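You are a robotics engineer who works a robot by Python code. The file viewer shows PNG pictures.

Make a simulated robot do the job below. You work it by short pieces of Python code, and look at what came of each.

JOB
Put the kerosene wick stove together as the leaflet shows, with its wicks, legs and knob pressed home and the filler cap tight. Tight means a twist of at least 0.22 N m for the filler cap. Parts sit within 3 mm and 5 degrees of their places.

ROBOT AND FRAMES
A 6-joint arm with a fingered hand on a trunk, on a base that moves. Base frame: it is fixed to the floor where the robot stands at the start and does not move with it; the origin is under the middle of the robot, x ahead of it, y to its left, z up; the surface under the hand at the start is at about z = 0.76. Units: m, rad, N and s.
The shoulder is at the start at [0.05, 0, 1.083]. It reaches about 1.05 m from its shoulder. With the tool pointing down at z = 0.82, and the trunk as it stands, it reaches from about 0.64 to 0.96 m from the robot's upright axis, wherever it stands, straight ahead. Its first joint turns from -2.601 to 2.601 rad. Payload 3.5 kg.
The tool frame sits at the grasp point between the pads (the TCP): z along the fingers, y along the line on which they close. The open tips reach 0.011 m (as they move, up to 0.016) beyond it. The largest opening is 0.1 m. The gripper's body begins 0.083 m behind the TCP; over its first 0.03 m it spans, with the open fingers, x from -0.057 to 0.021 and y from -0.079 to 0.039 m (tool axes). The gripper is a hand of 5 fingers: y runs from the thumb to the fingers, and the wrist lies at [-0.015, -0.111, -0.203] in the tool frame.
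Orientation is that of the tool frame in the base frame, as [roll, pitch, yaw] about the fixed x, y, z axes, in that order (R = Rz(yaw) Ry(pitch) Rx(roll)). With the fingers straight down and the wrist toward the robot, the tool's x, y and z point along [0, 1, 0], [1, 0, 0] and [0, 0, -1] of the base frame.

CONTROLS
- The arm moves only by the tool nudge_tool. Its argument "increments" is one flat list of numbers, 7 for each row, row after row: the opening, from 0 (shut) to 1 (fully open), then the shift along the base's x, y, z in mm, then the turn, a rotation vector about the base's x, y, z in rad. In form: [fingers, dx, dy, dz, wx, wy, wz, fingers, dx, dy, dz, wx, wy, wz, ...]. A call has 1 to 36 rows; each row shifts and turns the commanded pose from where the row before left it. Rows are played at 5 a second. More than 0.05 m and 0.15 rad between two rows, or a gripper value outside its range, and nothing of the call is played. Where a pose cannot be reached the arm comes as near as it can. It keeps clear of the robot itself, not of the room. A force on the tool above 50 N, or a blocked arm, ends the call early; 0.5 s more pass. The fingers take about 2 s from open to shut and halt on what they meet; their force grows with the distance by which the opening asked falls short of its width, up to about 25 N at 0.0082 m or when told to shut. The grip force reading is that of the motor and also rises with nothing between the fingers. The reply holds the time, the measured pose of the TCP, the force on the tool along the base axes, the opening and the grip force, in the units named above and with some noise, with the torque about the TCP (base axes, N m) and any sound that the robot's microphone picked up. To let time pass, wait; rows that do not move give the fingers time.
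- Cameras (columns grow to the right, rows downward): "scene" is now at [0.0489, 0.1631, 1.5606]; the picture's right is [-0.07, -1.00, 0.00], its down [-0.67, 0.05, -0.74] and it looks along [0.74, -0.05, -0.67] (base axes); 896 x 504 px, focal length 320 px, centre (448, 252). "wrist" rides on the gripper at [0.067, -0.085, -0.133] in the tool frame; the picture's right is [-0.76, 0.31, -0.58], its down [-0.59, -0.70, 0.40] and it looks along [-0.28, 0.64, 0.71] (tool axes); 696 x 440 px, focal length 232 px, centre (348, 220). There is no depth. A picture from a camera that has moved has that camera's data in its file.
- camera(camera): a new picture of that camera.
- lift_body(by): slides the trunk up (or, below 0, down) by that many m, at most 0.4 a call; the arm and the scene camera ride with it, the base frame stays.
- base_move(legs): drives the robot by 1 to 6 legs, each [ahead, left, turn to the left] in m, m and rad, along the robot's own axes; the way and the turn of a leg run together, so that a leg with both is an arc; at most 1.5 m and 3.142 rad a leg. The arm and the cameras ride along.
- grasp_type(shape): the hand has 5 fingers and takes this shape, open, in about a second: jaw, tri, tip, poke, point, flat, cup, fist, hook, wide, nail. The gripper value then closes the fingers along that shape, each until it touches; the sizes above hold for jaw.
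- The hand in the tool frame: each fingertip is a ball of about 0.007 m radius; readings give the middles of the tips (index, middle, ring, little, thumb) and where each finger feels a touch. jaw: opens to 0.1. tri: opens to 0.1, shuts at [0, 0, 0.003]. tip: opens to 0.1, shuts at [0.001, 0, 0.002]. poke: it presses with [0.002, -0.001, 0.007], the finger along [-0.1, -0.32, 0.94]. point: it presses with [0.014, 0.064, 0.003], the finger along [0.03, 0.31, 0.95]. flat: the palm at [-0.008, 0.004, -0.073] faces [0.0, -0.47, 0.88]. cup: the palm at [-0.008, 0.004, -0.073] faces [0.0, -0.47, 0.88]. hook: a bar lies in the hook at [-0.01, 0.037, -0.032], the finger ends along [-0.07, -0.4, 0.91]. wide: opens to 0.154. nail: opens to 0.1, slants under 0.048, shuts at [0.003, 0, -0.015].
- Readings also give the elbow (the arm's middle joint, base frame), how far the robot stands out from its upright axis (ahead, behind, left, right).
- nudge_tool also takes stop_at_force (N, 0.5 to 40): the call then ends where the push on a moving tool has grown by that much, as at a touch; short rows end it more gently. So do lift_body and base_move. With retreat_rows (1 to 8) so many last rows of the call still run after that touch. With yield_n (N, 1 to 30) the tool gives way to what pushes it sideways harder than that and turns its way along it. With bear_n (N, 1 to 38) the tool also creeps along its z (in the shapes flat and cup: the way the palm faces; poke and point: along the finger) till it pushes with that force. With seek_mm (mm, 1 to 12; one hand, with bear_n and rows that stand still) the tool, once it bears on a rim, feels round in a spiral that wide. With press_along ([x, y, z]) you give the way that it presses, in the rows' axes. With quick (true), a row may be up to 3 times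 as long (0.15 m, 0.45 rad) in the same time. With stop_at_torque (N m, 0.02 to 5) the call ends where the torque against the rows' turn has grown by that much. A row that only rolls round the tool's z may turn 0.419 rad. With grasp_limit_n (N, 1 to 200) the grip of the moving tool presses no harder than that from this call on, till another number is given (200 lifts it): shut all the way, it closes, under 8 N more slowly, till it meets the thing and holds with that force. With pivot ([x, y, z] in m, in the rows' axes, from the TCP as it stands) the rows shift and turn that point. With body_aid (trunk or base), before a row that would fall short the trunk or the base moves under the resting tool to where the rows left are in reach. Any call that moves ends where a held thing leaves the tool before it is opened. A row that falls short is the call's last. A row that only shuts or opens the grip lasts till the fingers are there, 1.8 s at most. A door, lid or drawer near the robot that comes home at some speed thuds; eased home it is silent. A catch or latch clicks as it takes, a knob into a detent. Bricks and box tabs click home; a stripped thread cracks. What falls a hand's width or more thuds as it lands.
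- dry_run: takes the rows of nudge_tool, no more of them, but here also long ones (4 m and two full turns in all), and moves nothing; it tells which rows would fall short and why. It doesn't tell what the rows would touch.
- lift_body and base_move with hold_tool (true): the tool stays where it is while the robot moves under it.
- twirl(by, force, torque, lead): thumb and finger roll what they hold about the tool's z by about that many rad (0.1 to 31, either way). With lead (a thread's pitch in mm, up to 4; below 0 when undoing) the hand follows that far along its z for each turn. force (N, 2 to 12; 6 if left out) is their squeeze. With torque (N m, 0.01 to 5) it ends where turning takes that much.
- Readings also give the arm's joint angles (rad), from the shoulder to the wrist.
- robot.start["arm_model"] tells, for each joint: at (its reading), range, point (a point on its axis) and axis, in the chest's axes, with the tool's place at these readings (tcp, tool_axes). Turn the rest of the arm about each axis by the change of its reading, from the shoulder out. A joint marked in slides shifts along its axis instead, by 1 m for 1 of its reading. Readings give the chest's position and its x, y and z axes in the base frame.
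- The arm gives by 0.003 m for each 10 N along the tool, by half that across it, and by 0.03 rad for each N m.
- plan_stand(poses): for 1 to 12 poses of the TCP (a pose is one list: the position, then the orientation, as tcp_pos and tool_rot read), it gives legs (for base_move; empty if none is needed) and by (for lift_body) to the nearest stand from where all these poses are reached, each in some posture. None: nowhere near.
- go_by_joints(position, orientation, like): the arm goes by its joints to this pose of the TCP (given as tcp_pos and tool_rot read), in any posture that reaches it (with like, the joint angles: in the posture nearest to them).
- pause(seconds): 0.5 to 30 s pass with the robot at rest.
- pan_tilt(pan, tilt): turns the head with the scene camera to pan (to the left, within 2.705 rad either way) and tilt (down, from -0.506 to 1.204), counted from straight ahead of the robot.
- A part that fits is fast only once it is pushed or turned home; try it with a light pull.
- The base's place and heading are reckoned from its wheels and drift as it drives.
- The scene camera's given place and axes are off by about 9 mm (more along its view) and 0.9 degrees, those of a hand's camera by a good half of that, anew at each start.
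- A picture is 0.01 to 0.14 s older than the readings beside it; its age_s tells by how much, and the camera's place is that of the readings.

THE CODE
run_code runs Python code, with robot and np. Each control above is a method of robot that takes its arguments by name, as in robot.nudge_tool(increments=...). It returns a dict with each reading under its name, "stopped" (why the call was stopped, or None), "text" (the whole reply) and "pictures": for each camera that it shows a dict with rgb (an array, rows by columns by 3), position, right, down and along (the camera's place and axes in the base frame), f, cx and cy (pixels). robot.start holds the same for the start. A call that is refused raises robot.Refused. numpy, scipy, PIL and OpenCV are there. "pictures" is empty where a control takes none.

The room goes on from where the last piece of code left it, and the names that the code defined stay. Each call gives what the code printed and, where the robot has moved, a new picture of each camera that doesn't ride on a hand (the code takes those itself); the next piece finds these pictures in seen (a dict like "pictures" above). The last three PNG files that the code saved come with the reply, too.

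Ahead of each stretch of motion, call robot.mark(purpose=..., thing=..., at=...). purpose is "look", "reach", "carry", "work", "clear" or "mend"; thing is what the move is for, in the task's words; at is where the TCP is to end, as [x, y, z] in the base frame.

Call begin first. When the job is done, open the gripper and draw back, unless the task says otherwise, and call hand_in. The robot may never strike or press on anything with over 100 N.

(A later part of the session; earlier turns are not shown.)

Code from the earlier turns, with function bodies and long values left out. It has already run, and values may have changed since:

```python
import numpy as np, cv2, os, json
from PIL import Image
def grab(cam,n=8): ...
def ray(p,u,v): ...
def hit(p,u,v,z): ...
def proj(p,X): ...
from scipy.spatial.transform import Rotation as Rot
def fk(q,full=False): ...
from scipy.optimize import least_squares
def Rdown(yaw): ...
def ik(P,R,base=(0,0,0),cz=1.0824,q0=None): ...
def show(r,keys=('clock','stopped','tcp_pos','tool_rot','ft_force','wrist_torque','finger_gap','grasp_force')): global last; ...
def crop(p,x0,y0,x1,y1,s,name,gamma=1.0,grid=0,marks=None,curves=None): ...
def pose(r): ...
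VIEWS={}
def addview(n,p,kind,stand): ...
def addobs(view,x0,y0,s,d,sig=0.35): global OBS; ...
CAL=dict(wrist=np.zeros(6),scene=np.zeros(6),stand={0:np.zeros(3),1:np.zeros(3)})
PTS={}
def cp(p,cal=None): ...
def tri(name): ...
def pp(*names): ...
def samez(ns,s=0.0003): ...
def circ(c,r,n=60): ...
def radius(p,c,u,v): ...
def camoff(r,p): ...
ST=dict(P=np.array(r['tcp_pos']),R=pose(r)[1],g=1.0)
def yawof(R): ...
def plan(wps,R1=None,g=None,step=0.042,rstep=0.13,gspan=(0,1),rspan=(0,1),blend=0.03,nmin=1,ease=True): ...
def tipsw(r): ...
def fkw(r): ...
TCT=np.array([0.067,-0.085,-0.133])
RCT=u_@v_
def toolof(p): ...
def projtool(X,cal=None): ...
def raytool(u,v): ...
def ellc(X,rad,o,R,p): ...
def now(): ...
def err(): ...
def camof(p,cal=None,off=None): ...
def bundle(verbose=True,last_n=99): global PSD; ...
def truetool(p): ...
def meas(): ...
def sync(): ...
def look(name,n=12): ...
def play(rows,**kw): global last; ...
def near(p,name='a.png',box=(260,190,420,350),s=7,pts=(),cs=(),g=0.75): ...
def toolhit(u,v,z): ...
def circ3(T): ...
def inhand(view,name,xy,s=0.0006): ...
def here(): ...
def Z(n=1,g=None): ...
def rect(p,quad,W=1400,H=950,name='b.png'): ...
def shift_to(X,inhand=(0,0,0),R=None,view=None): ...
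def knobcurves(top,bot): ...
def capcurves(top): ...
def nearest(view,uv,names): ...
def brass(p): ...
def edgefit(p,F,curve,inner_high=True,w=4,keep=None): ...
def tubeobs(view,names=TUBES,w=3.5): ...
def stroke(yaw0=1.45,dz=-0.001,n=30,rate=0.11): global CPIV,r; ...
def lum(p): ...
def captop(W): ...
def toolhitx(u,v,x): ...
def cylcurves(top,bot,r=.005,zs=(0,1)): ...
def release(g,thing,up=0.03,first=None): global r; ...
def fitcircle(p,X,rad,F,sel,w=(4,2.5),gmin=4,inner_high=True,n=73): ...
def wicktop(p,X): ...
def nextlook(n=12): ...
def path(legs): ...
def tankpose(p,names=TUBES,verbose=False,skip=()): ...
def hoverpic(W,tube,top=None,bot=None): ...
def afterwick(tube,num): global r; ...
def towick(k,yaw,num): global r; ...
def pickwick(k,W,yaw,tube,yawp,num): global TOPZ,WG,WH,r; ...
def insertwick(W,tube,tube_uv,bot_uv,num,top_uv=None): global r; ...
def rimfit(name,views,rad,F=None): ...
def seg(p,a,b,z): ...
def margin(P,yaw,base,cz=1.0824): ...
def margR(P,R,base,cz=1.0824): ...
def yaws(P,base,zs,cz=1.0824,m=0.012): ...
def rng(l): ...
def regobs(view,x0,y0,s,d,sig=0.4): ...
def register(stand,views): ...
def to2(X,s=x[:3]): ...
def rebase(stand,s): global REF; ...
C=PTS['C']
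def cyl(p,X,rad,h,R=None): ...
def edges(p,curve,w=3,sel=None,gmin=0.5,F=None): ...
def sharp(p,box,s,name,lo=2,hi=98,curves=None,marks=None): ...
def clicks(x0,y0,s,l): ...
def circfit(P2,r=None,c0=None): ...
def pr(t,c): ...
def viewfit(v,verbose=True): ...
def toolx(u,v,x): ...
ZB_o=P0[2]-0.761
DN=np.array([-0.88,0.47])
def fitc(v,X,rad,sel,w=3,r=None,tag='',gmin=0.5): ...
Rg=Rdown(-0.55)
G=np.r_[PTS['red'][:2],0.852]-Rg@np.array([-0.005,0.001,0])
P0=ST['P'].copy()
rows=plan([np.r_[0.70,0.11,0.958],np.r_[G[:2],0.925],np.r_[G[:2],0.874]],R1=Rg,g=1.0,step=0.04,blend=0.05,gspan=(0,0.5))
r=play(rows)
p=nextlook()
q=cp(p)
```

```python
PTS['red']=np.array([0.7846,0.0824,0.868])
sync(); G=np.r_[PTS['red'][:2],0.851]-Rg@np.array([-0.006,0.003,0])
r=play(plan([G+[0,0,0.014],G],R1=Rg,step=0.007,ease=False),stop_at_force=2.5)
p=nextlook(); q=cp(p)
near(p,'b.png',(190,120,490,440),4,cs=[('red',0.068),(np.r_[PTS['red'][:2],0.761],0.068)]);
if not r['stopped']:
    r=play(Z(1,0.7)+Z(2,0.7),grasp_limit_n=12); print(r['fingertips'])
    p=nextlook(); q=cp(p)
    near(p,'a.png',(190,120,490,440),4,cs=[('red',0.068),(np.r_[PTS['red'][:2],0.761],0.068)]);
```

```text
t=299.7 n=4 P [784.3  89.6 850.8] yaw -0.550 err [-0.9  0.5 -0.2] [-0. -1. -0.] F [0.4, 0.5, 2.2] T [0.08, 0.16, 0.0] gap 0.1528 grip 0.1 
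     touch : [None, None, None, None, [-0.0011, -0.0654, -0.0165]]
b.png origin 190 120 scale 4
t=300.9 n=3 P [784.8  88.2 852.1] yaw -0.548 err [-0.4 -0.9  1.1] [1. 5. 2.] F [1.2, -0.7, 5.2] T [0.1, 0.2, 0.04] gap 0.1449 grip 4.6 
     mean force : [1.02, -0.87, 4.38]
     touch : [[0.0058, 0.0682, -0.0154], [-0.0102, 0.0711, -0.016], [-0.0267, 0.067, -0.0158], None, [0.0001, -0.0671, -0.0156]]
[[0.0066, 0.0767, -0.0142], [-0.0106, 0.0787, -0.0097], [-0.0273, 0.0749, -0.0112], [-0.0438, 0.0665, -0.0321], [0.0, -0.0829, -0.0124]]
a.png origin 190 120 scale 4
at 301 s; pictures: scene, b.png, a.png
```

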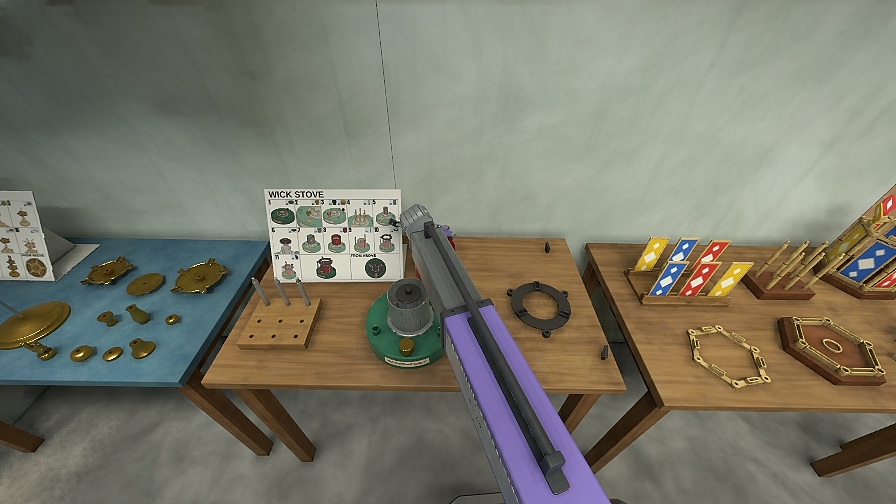

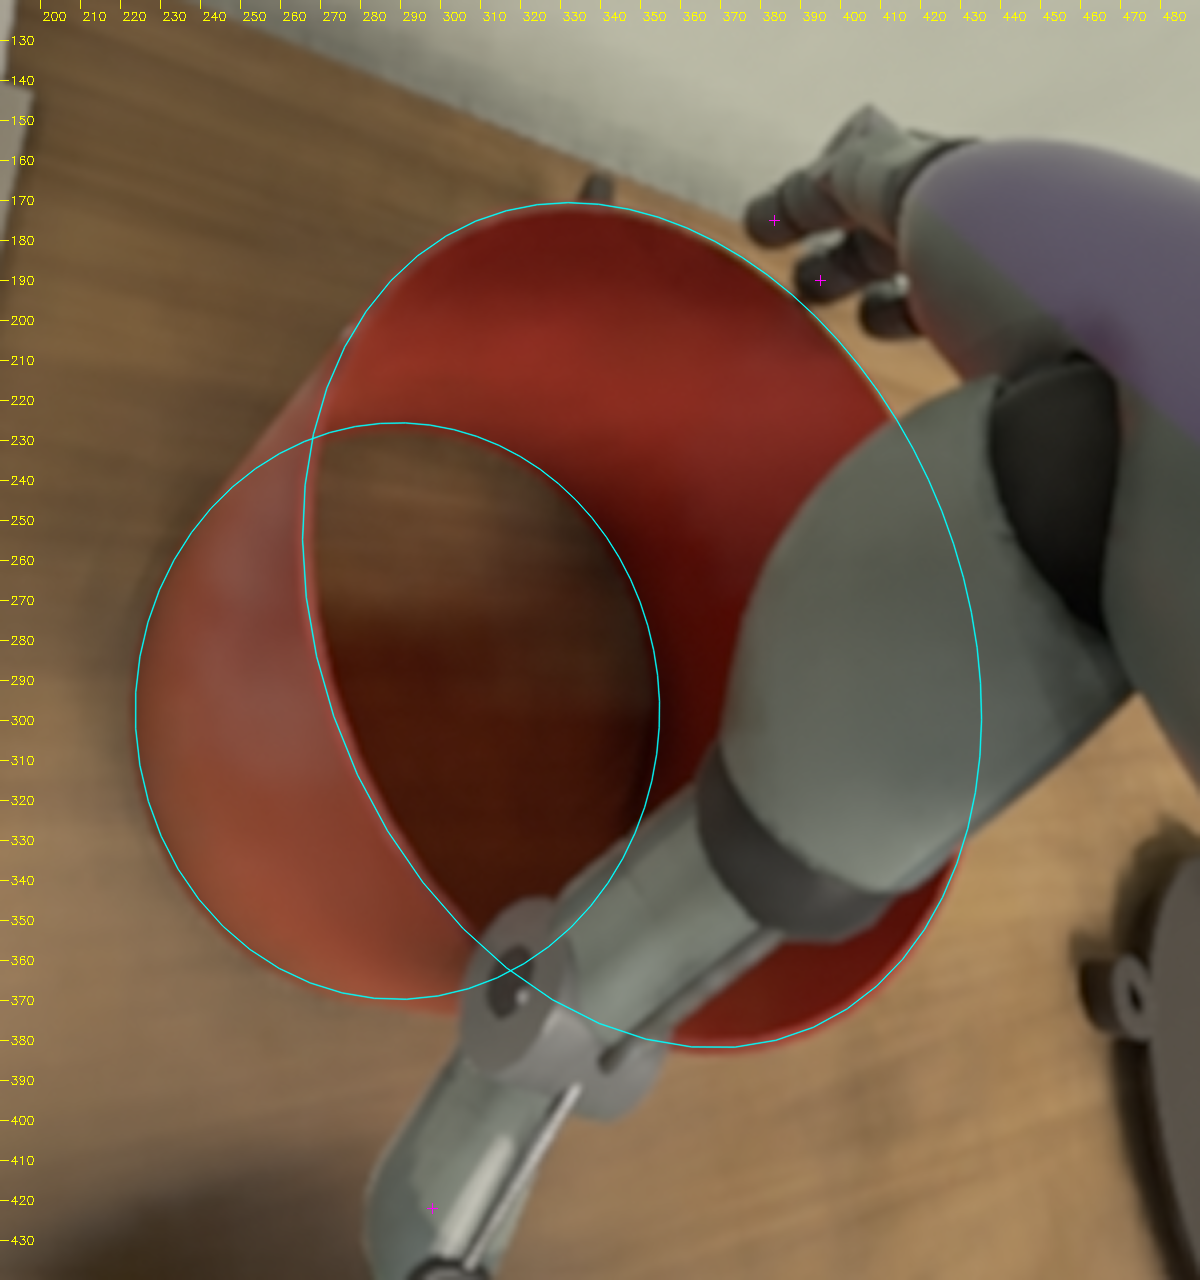

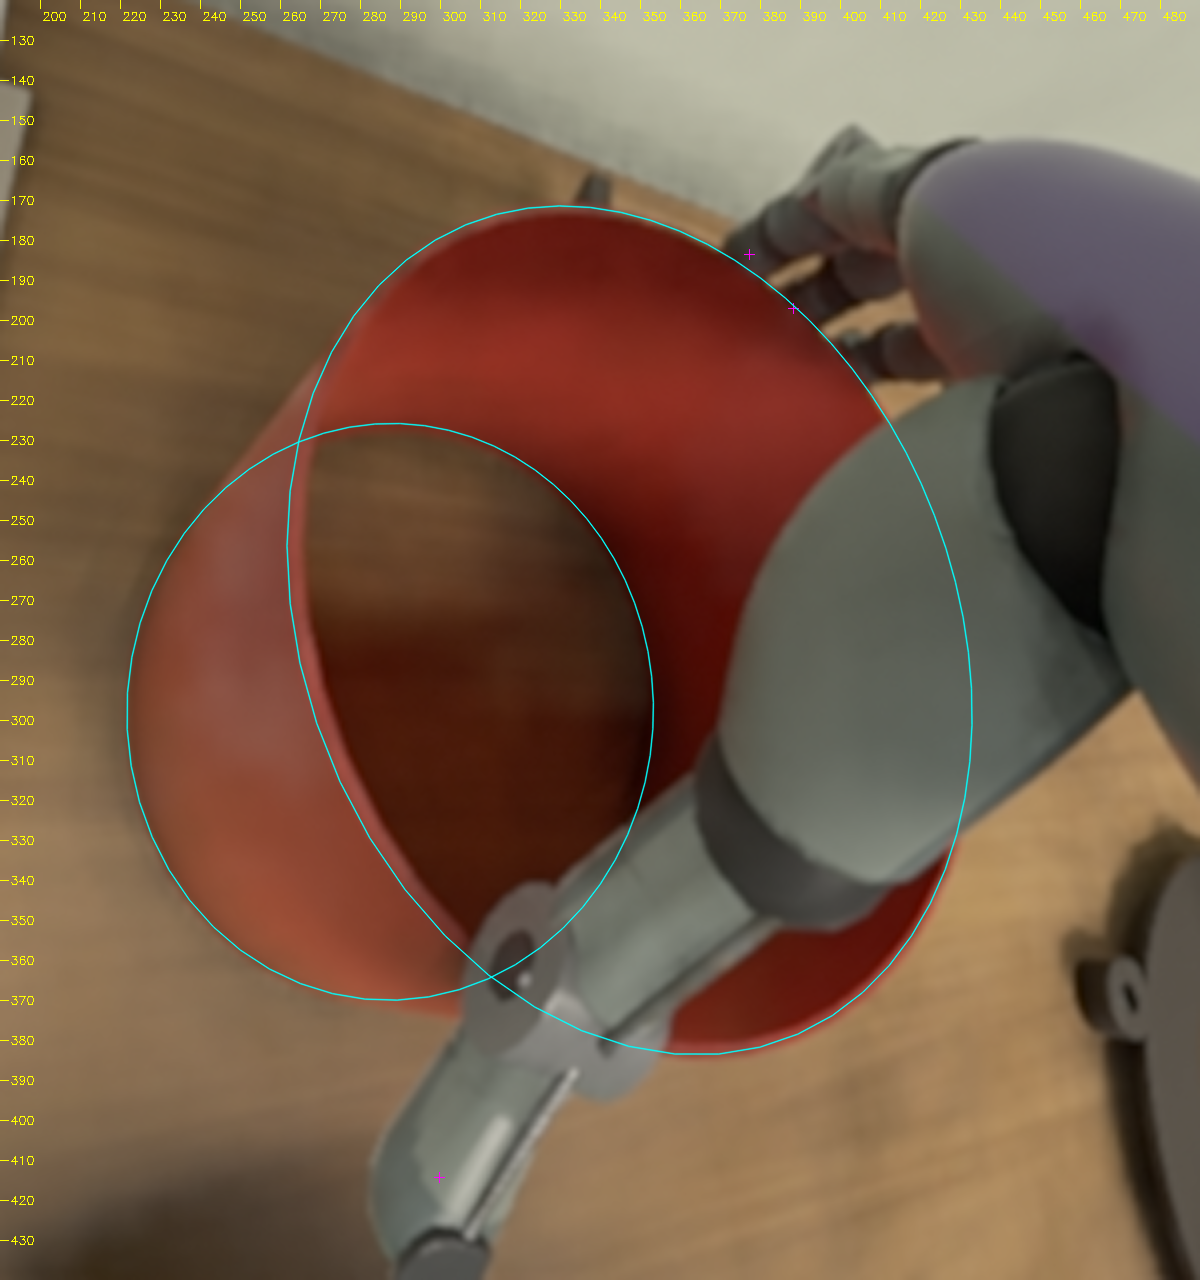

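```python
r=play([[0.7,0,0,1.0,0,0,0]]*3+Z(4,0.7),grasp_limit_n=12); print(r['fingertips'])
p=nextlook(); q=cp(p)
near(p,'a.png',(190,120,490,440),4,cs=[('red',0.068),(np.r_[PTS['red'][:2],0.761],0.068)]);
```

```text
t=302.8 n=7 P [785.7  88.3 854.4] yaw -0.548 err [ 0.5 -0.8  0.4] [2. 3. 2.] F [1.3, -1.5, 1.6] T [0.11, 0.08, 0.04] gap 0.1425 grip 5.1 
     mean force : [1.04, -0.92, 2.2]
     touch : [[0.0069, 0.0685, -0.0138], [-0.012, 0.0692, -0.0142], [-0.0269, 0.0662, -0.0136], None, [0.0003, -0.0682, -0.0126]]
[[0.007, 0.0742, -0.0133], [-0.0115, 0.0766, -0.0092], [-0.0277, 0.0725, -0.0094], [-0.045, 0.0659, -0.0302], [0.0, -0.0818, -0.0107]]
a.png origin 190 120 scale 4
at 303 s; pictures: scene, a.png
```

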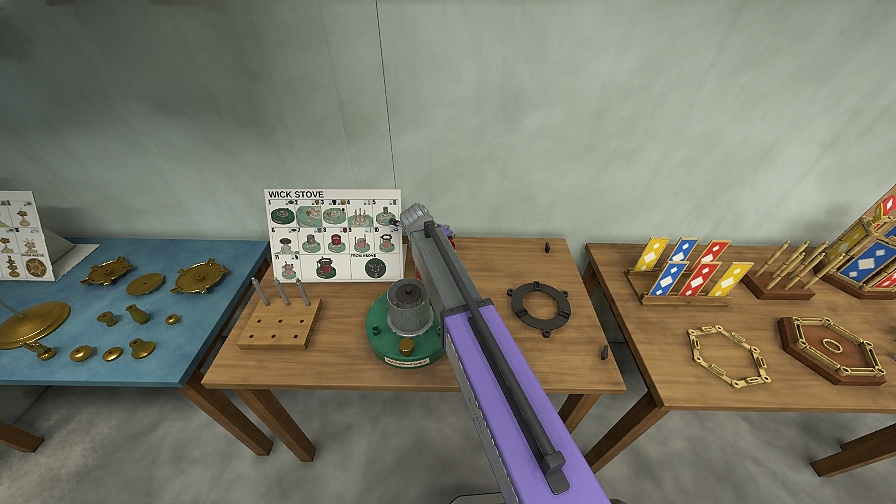

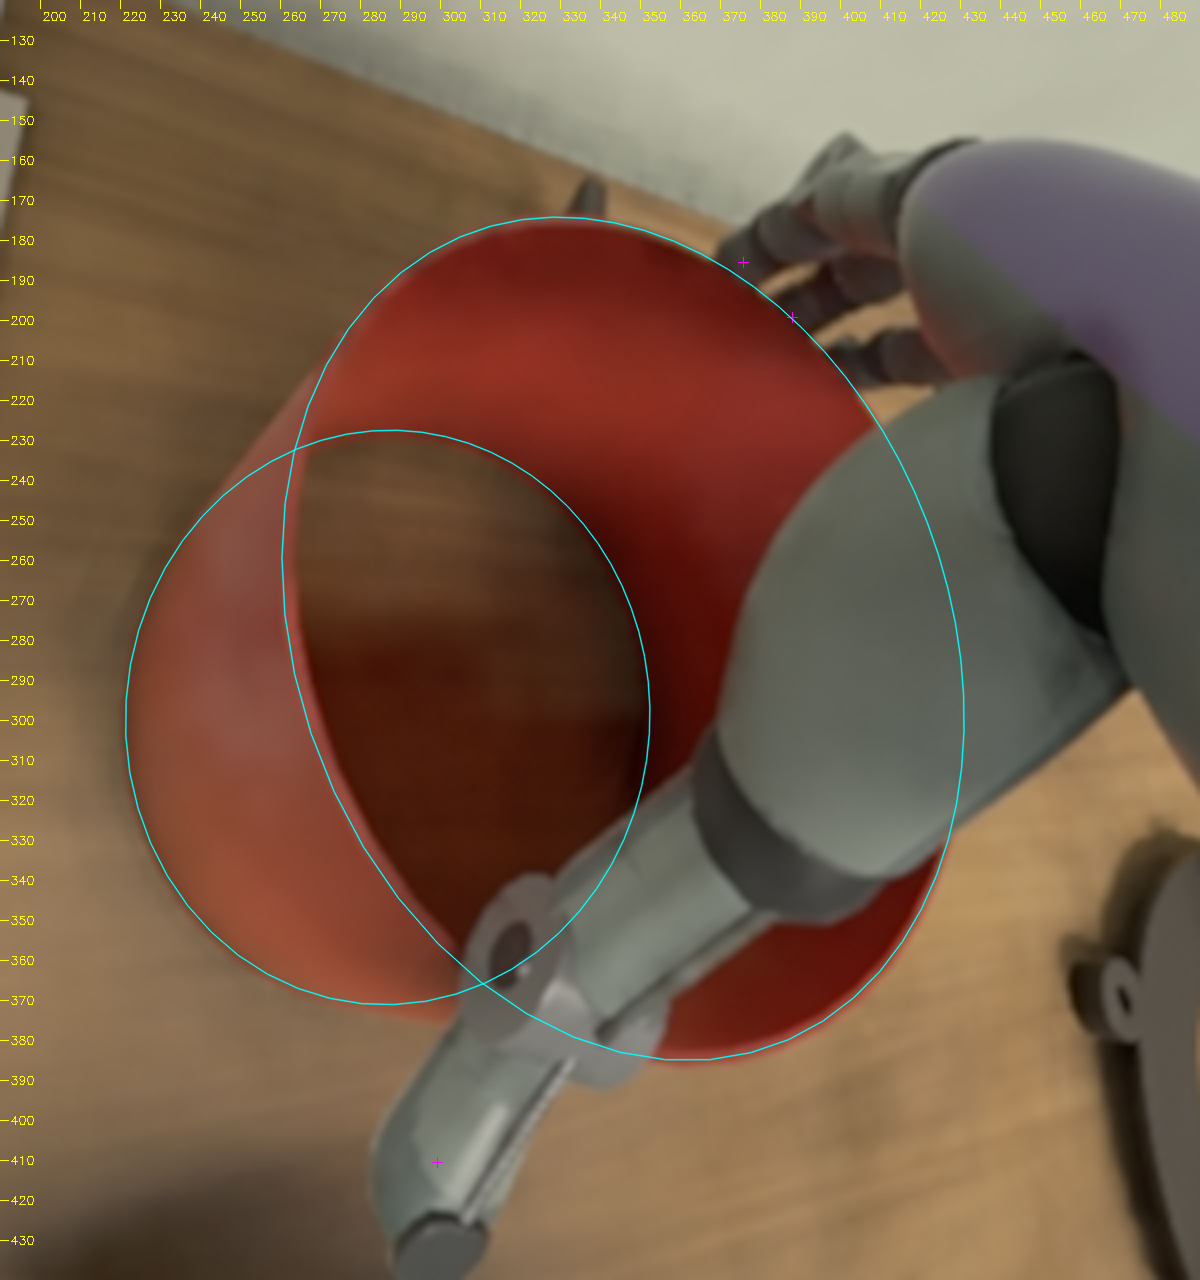

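```python
sync(); P0=ST['P'].copy()
G=np.r_[PTS['red'][:2],0.8625]-Rg@np.array([-0.007,-0.002,0])
robot.mark(purpose='mend',thing='red shield',at=[float(v) for v in G])
ST['g']=1.0
rows=Z(1,1.0)+path([([np.r_[P0[:2],0.881]],dict(step=0.015)),([np.r_[G[:2],0.883]],dict(g=0.56,R1=Rg,nmin=4,ease=False))])
r=play(rows+Z(1,0.56),grasp_limit_n=25); print(r['fingertips'])
p=nextlook(); q=cp(p); v=list(VIEWS)[-1]
near(p,'a.png',(190,140,470,440),4,cs=[('red',0.068),(np.r_[PTS['red'][:2],0.761],0.068)]);
fitc(v,PTS['red'],0.068,lambda n,e:((e[:,1]<225)&(e[:,0]>265)&(e[:,0]<350)&(np.abs(e[:,0]-322)>9))|((e[:,1]>360)&(e[:,0]>345)),tag='top outer',w=3)
fitc(v,np.r_[PTS['red'][:2],0.761],0.066,lambda n,e:(n@DN<-0.05)&(e[:,0]>262)&(e[:,1]<290),tag='bottom inner',w=3);
```

```text
t=305.8 n=8 P [789.3  87.5 882.7] yaw -0.550 err [-0.6  0.2 -0.3] [-0.  0.  0.] F [-0.3, 0.1, -0.1] T [0.03, -0.01, -0.03] gap 0.0929 grip 0.1 
[[0.0057, 0.0514, 0.0008], [-0.0107, 0.0512, 0.0038], [-0.0268, 0.0503, 0.0001], [-0.0433, 0.0495, -0.0185], [0.0001, -0.0544, 0.0025]]
a.png origin 190 140 scale 4
W98 top outer z=868.0 n=47 [784.7  82.7] r 67.8 res 0.26
W98 bottom inner z=761.0 n=54 [784.1  82.2] r 66.2 res 0.18
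at 306 s; pictures: scene, a.png
```

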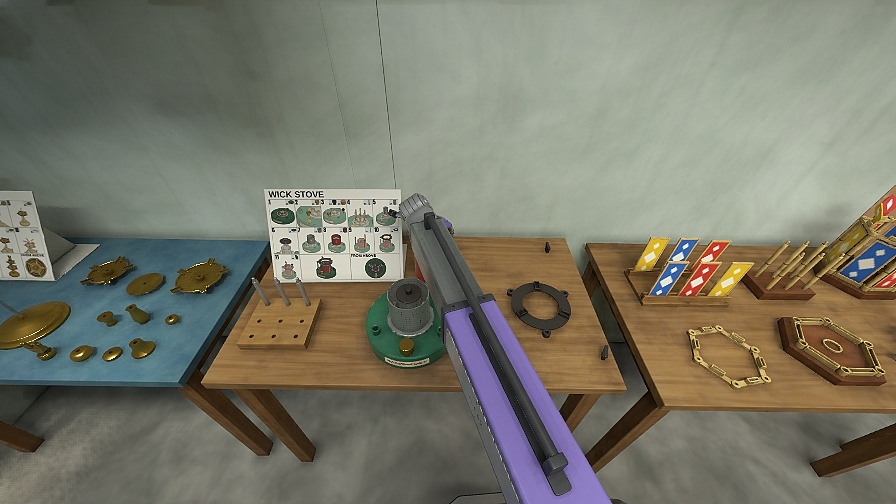

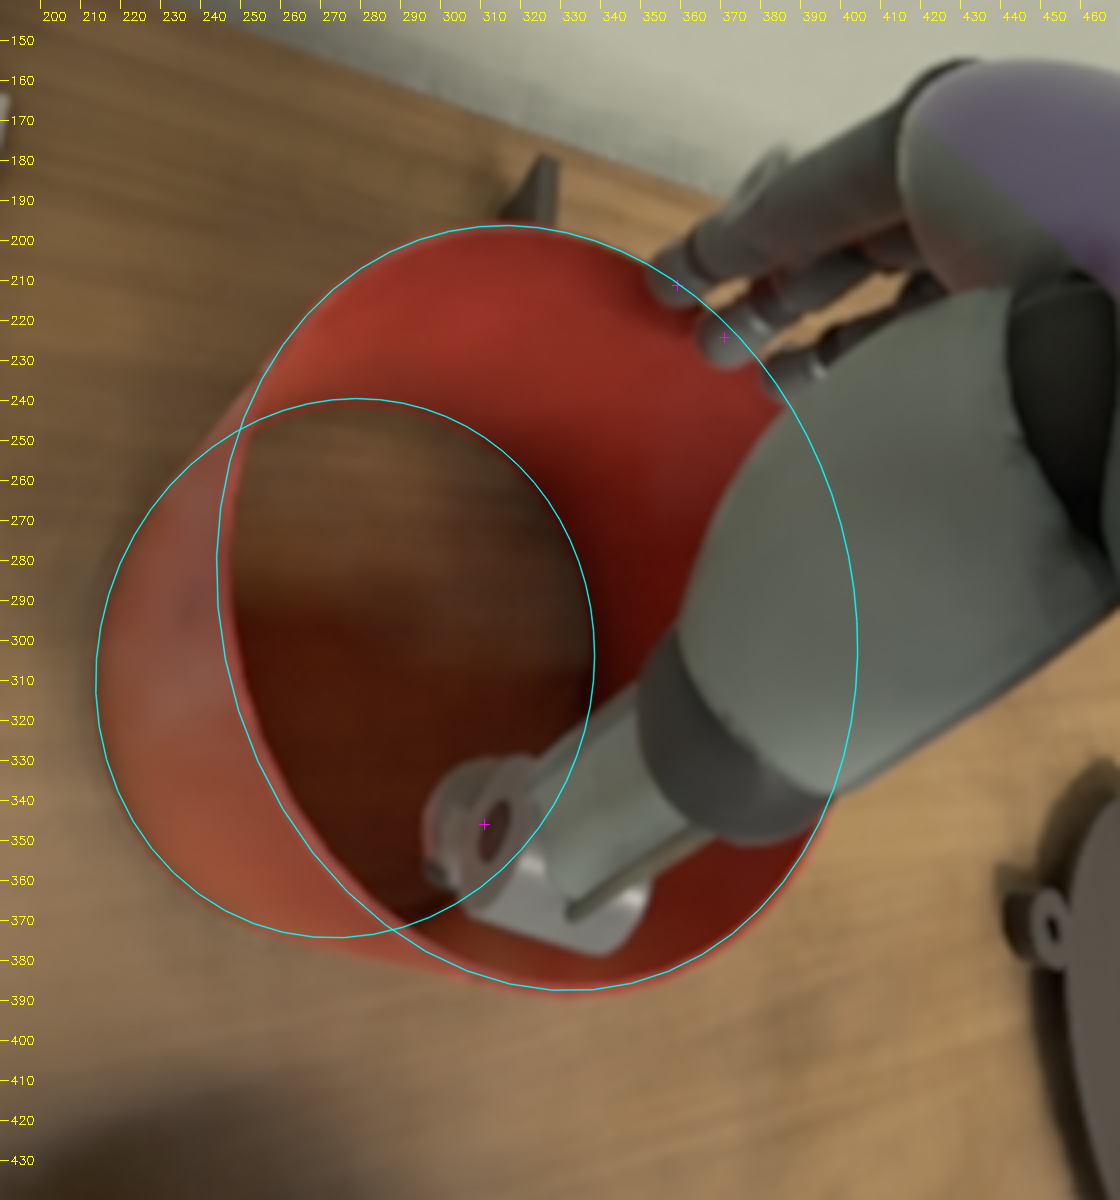

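```python
sync(); G=np.r_[PTS['red'][:2],0.8625]-Rg@np.array([-0.007,-0.0015,0])
r=play(plan([G],R1=Rg,g=0.60,step=0.008,gspan=(0,0.3)))
print(r['fingertips'])
if abs(r['ft_force'][2])<2:
    r=play(Z(1,0.66)+Z(1,0.72)+Z(3,0.72)); print(r['fingertips'])
p=nextlook(); q=cp(p); v=list(VIEWS)[-1]
near(p,'a.png',(190,140,470,440),4,cs=[('red',0.068),(np.r_[PTS['red'][:2],0.761],0.068)]);
```

```text
t=307.3 n=5 P [788.4  87.5 861.8] yaw -0.550 err [-1.1 -0.1 -0.7] [-1.  0. -0.] F [-0.1, -0.7, -0.5] T [0.04, 0.0, 0.0] gap 0.0917 grip 0.0 
[[0.0057, 0.0514, 0.0008], [-0.0104, 0.0538, 0.0036], [-0.0271, 0.0525, 0.0], [-0.0445, 0.0506, -0.0193], [0.0001, -0.0544, 0.0025]]
t=309.7 n=5 P [788.7  87.2 862.1] yaw -0.550 err [-0.8 -0.4 -0.4] [-1. -1. -0.] F [1.3, -1.0, 0.8] T [-0.05, -0.06, -0.01] gap 0.111 grip 0.1 
     mean force : [-0.12, 0.15, 0.05]
     touch : [[0.0097, 0.0661, -0.0041], [-0.0065, 0.0695, -0.0003], [-0.0303, 0.0642, 0.0013], None, [0.0017, -0.0637, -0.0065]]
[[0.0061, 0.0601, -0.0028], [-0.0106, 0.0613, 0.0014], [-0.0268, 0.0586, -0.0009], [-0.0441, 0.0579, -0.0241], [-0.0007, -0.0543, 0.0024]]
a.png origin 190 140 scale 4
at 310 s; pictures: scene, a.png
```

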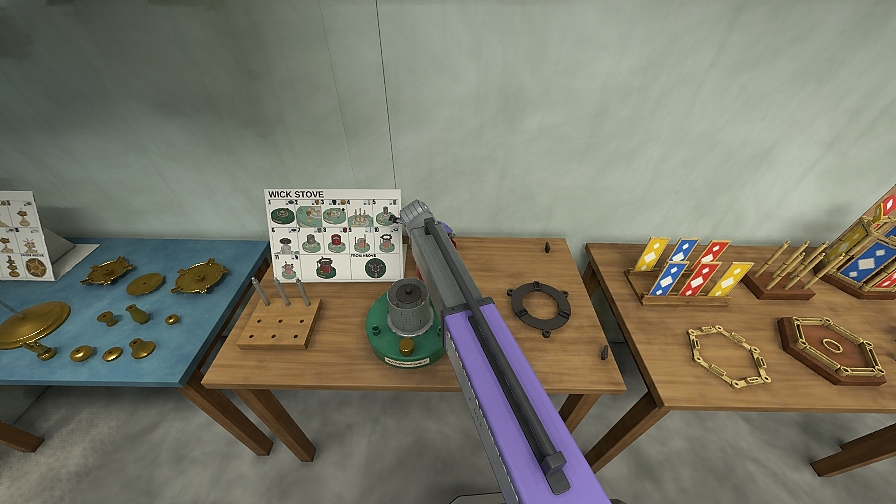

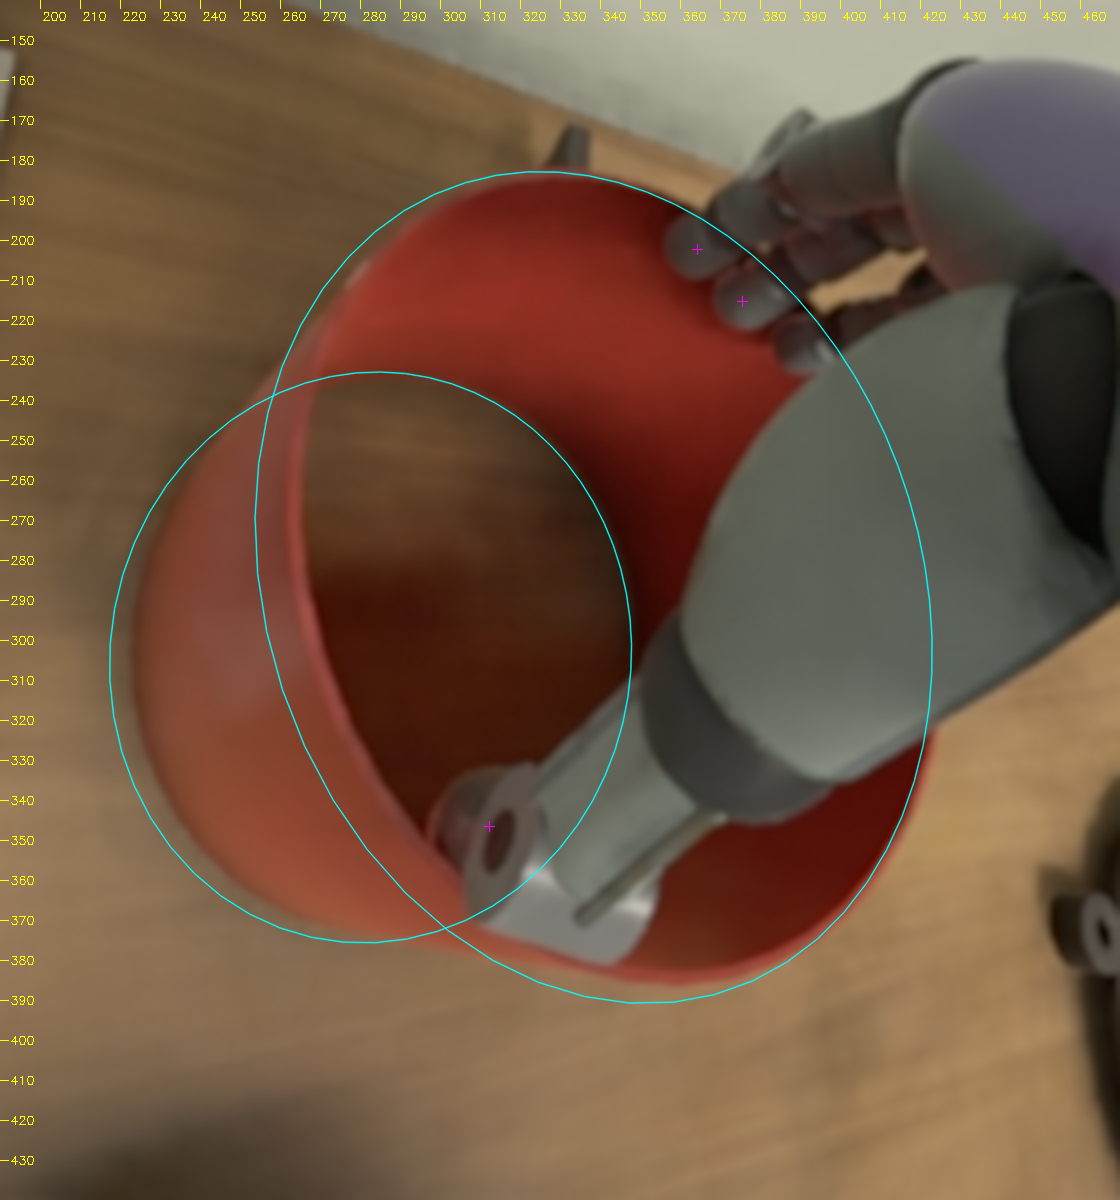

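```python
sync(); P0=ST['P'].copy(); ZB_r=P0[2]-0.761
Rp=Rdown(-0.55); inh=np.array([-0.010,0.003,0]); T=np.r_[C[:2],0.8225+ZB_r+0.009]-Rp@inh
robot.mark(purpose='carry',thing='red shield',at=[float(v) for v in T])
r=play(plan([P0+[0,0,0.016]],step=0.006)+Z(4)); print(r['fingertips'])
p=nextlook(); q=cp(p); v=list(VIEWS)[-1]; Tt,Rt=truetool(p)
top=Tt+Rt@np.array([-0.010,0.003,-0.006])
near(p,'a.png',(190,140,470,440),4,cs=[(top,0.068),(top+Rt@np.array([0,0,0.107]),0.068)]);
a=VIEWS['W99']['f32']; b=p['f32']; Image.fromarray(np.clip(np.dstack([a[...,0]-a[...,1],b[...,0]-b[...,1],b[...,0]-b[...,1]])*2.2,0,255).astype(np.uint8)[150:420,200:460]).resize((1040,1080),Image.BICUBIC).save('b.png'); print(v)
```

```text
t=312.0 n=9 P [789.2  88.7 878.6] yaw -0.558 err [0.4 1.5 0.5] [ 0.  1. -8.] F [0.3, -0.7, -1.9] T [-0.02, -0.03, 0.0] gap 0.1234 grip 0.0 
     mean force : [-0.12, 0.15, -2.16]
     touch : [[0.0097, 0.0672, 0.0021], [-0.0071, 0.0701, -0.0009], [-0.0311, 0.0681, 0.0033], None, [-0.0015, -0.0636, 0.0071]]
[[0.0061, 0.0601, -0.0028], [-0.0111, 0.0631, 0.0009], [-0.0268, 0.061, -0.0014], [-0.0441, 0.0579, -0.0241], [-0.004, -0.056, 0.0033]]
a.png origin 190 140 scale 4
W100
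at 312 s; pictures: scene, a.png, b.png
```

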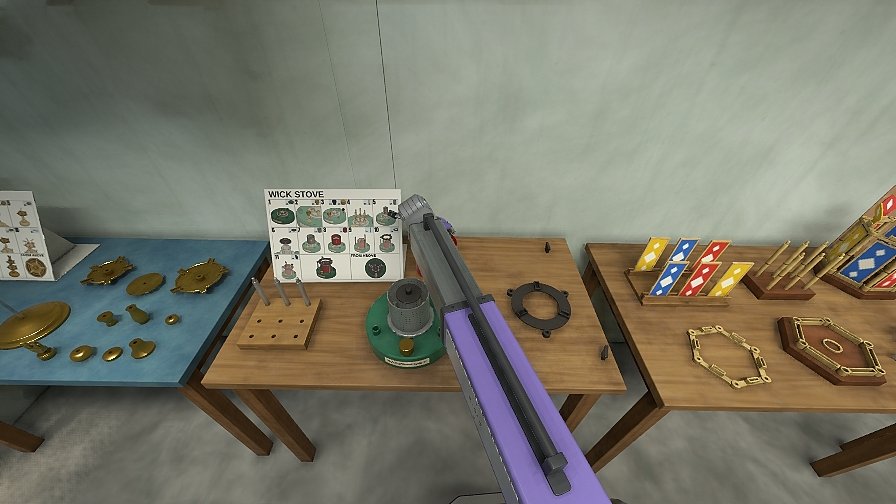

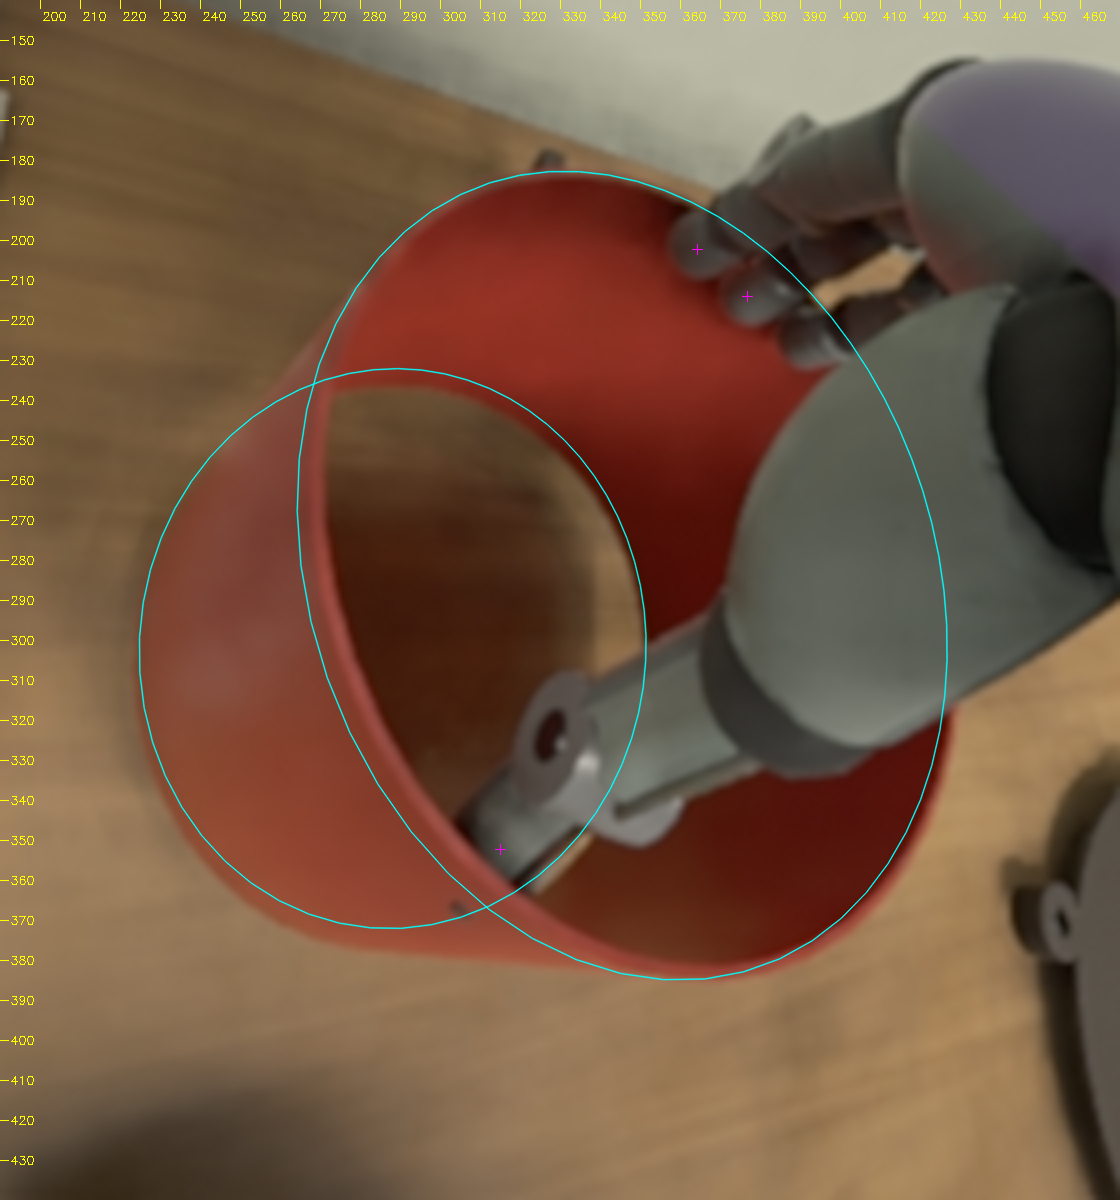

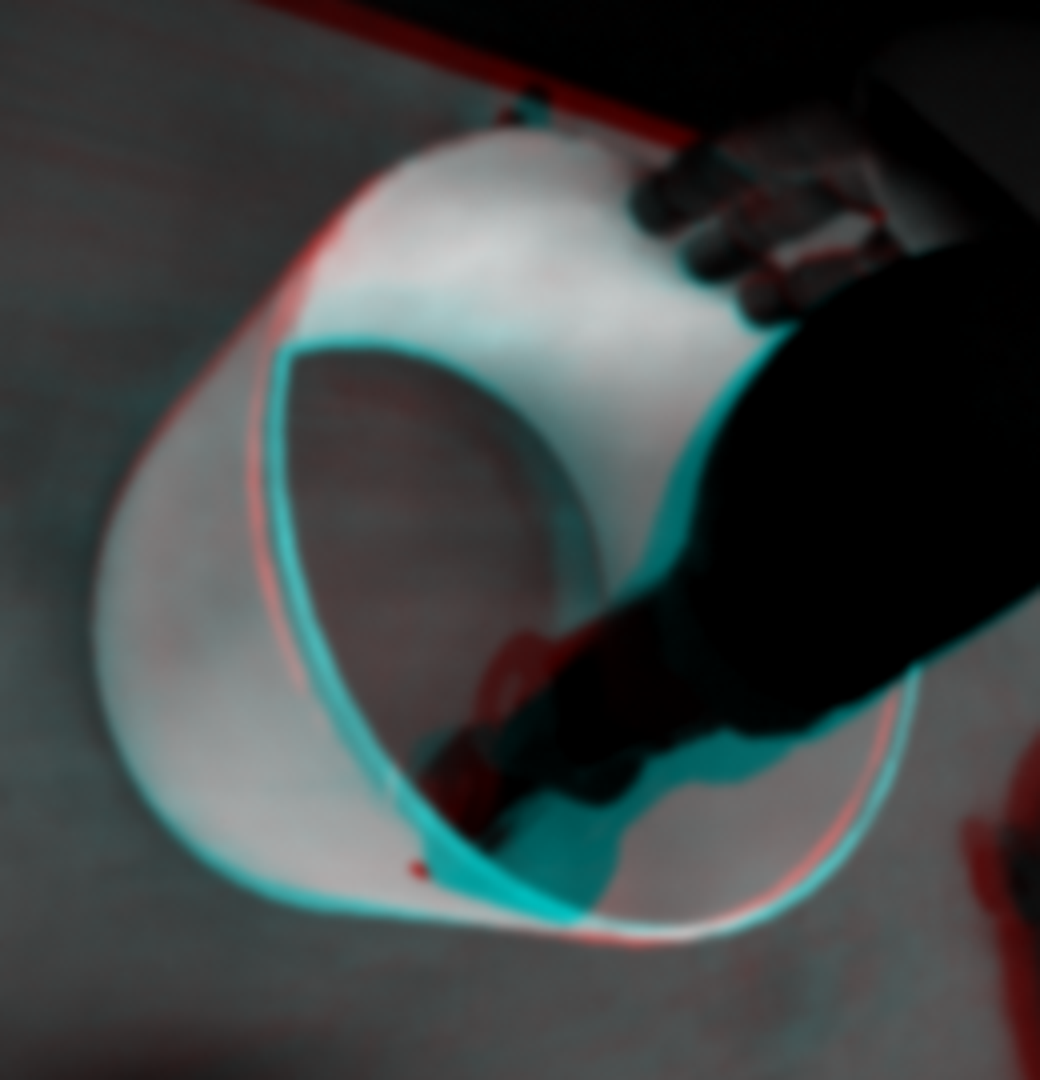

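```python
r=robot.pause(seconds=2.0); show(r); print(r['fingertips'])
p=nextlook(); v=list(VIEWS)[-1]
a=VIEWS['W100']['f32']; b=p['f32']; Image.fromarray(np.clip(np.dstack([a[...,0],b[...,0],b[...,0]])*1.4,0,255).astype(np.uint8)[150:420,200:460]).resize((1040,1080),Image.BICUBIC).save('b.png'); print(v)
def camtool():
    e=CAL['wrist']; return TCT+RCT@e[:3],RCT@Rot.from_rotvec(e[3:]).as_matrix()
def cylcurves(x,r,h,n=181):
    a=np.linspace(0,2*np.pi,n); Rm=Rot.from_rotvec([x[3],x[4],0]).as_matrix()
    c=np.c_[np.cos(a),np.sin(a),0*a]; return [x[:3]+(c*rr+[0,0,zz])@Rm.T for rr,zz in zip(r,h)]
def redfit(v,x0,show_=True):
    p=VIEWS[v]; F=(p['f32'][...,0]-0.9*p['f32'][...,1]); x=np.array(x0,float)
    rs=[0.0679,0.0679,0.0662,0.0662]; hs=[0,0.107,0.107,0]
    sels=[lambda n,e:((e[:,1]<215)&(e[:,0]>285)&(e[:,0]<355)&(np.abs(e[:,0]-327)>8))|((e[:,1]>325)&(e[:,0]>365)&(n[:,0]+n[:,1]>0.5)),
          lambda n,e:(n@DN>0.15),
          lambda n,e:(n@DN<-0.05)&(e[:,0]>280)&(e[:,1]<280),
          lambda n,e:(n@DN>0.5)&(e[:,1]>245)&(e[:,1]<335)]
    o,Rc=camtool()
    for w in (5,3,2.5):
        E=[edges(p,projtool(c),w,s,0.4,F) for c,s in zip(cylcurves(x,rs,hs),sels)]
        def f(y):
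            Rm=Rot.from_rotvec([y[3],y[4],0]).as_matrix(); out=[]
            for e,rr,hh in zip(E,rs,hs):
                d=np.c_[(e-[348,220])/232.1,np.ones(len(e))]@Rc.T@Rm; oo=Rm.T@(o-y[:3]); t=(hh-oo[2])/d[:,2]; X=oo+d*t[:,None]
                out.append((np.linalg.norm(X[:,:2],axis=1)-rr)/t*232)
            return np.concatenate(out)
        s=least_squares(f,x,x_scale=[1e-3]*3+[1e-2]*2,loss='cauchy',f_scale=0.4); x=s.x
    bot=x[:3]+Rot.from_rotvec([x[3],x[4],0]).as_matrix()@[0,0,0.107]
    print(v,'top',(x[:3]*1000).round(1),'tilt deg',np.degrees(x[3:]).round(2),'bottom',(bot*1000).round(1),'n',[len(e) for e in E],'res %.2f'%np.median(np.abs(s.fun)))
    if show_: crop(p,190,140,470,440,4,'a.png',0.75,10,curves=[projtool(c) for c in cylcurves(x,rs,hs)])
    return x,bot
redfit('W99',[-0.010,0.002,-0.006,0,0],False)
redfit('W100',[-0.012,0.003,-0.006,0.03,0.02],False)
xr,bot=redfit(v,[-0.012,0.003,-0.006,0.03,0.02])
```

```text
clock=314.0 | stopped=None | tcp_pos=[0.7888, 0.0887, 0.8783] | tool_rot=[3.14, 0.001, 1.013] | ft_force=[0.2, -0.2, -1.8] | wrist_torque=[0.01, -0.03, -0.01] | finger_gap=0.0487 | grasp_force=0.1
   mean force : [0.03, -0.01, -1.94]
   touch : [[0.0098, 0.0667, 0.0011], [-0.0049, 0.07, -0.0013], [-0.0307, 0.0672, 0.0033], None, [-0.0037, -0.0626, 0.0028]]
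[[0.0061, 0.0606, -0.0037], [-0.0108, 0.0634, 0.0014], [-0.0268, 0.061, -0.0014], [-0.0441, 0.0579, -0.0241], [-0.0054, -0.057, 0.003]]
W101
W99 top [-9.2  2.  -6.6] tilt deg [ 0.2  -0.19] bottom [ -9.5   1.6 100.4] n [41, 64, 44, 21] res 0.14
W100 top [-10.4   3.4  -9. ] tilt deg [ 2.43 -0.42] bottom [-11.2  -1.2  97.9] n [46, 68, 45, 21] res 0.13
W101 top [-10.4   3.8  -8.9] tilt deg [ 2.75 -0.38] bottom [-11.1  -1.4  98. ] n [50, 68, 44, 21] res 0.16
a.png origin 190 140 scale 4
at 315 s; pictures: scene, b.png, a.png
```

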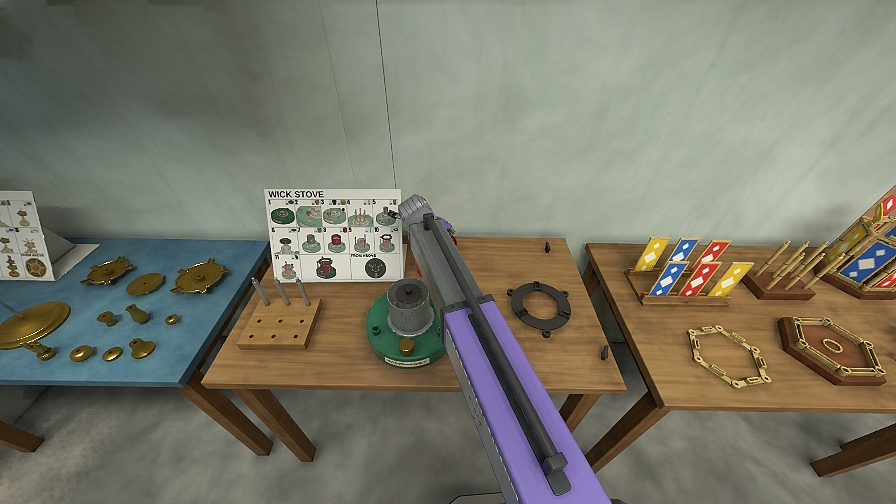

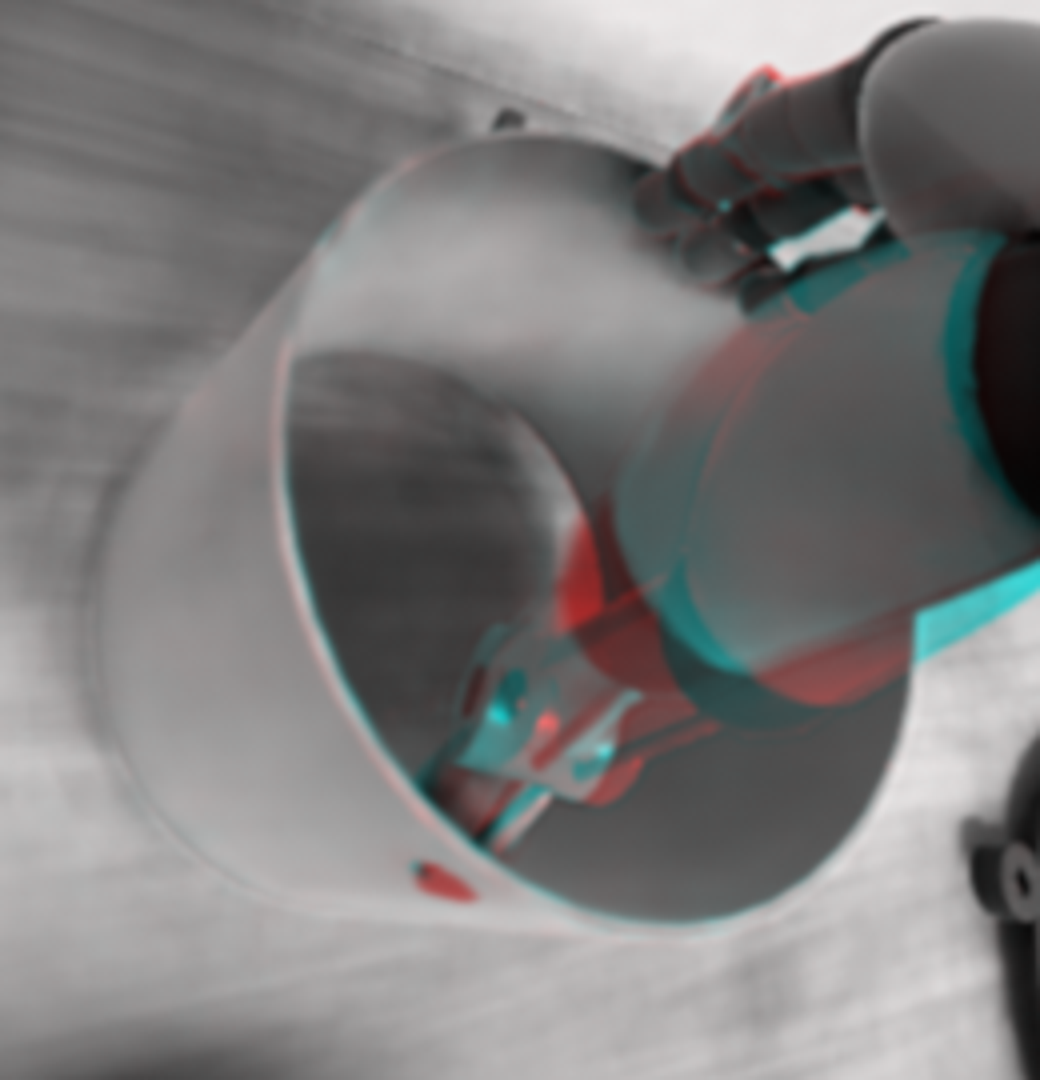

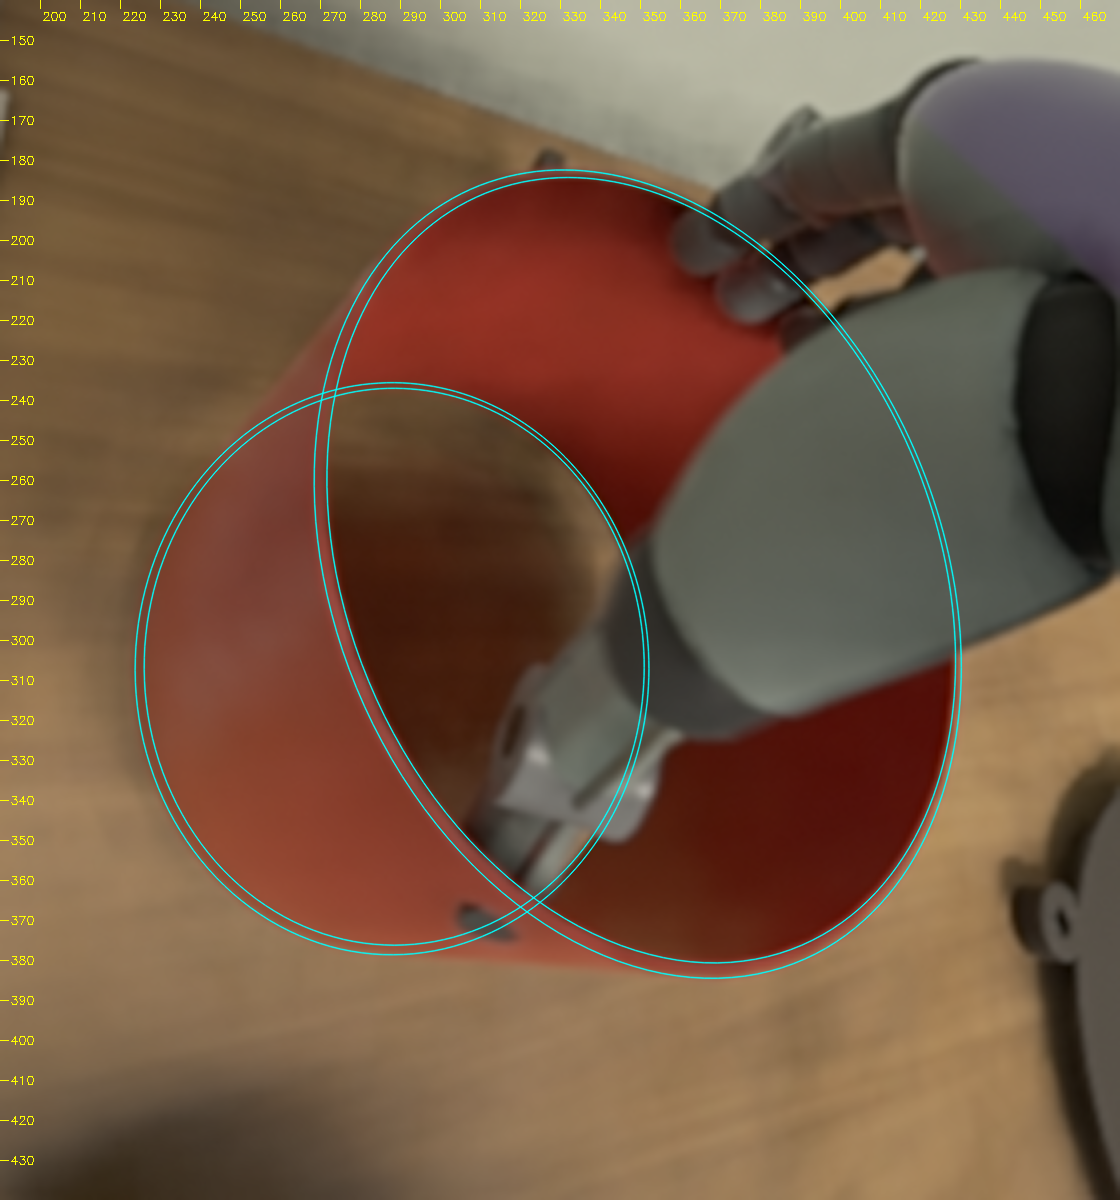

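```python
r=robot.pause(seconds=1.5); show(r); print(r['fingertips'])
p=nextlook(); v=list(VIEWS)[-1]
a=VIEWS['W101']['f32']; b=p['f32']; Image.fromarray(np.clip(np.dstack([a[...,0],b[...,0],b[...,0]])*1.4,0,255).astype(np.uint8)[150:420,200:460]).resize((1040,1080),Image.BICUBIC).save('b.png'); print(v)
xr,bot=redfit(v,xr)
```

```text
clock=316.1 | stopped=None | tcp_pos=[0.7888, 0.0886, 0.8782] | tool_rot=[3.14, 0.001, 1.013] | ft_force=[-0.6, 0.0, 0.2] | wrist_torque=[0.02, -0.03, 0.0] | finger_gap=0.1215 | grasp_force=0.0
   mean force : [-0.02, 0.13, 0.2]
   touch : [[0.0107, 0.0696, 0.0009], None, [-0.0318, 0.0674, 0.0027], None, [-0.0004, -0.0627, 0.0045]]
[[0.0059, 0.0621, -0.0031], [-0.0108, 0.0634, 0.0014], [-0.0275, 0.0612, -0.0018], [-0.0441, 0.0579, -0.0241], [0.0006, -0.0562, 0.0041]]
W102
W102 top [-7.   4.8 -8.4] tilt deg [ 2.96 -1.94] bottom [-10.6  -0.8  98.4] n [43, 66, 46, 22] res 0.13
a.png origin 190 140 scale 4
at 316 s; pictures: scene, b.png, a.png
```

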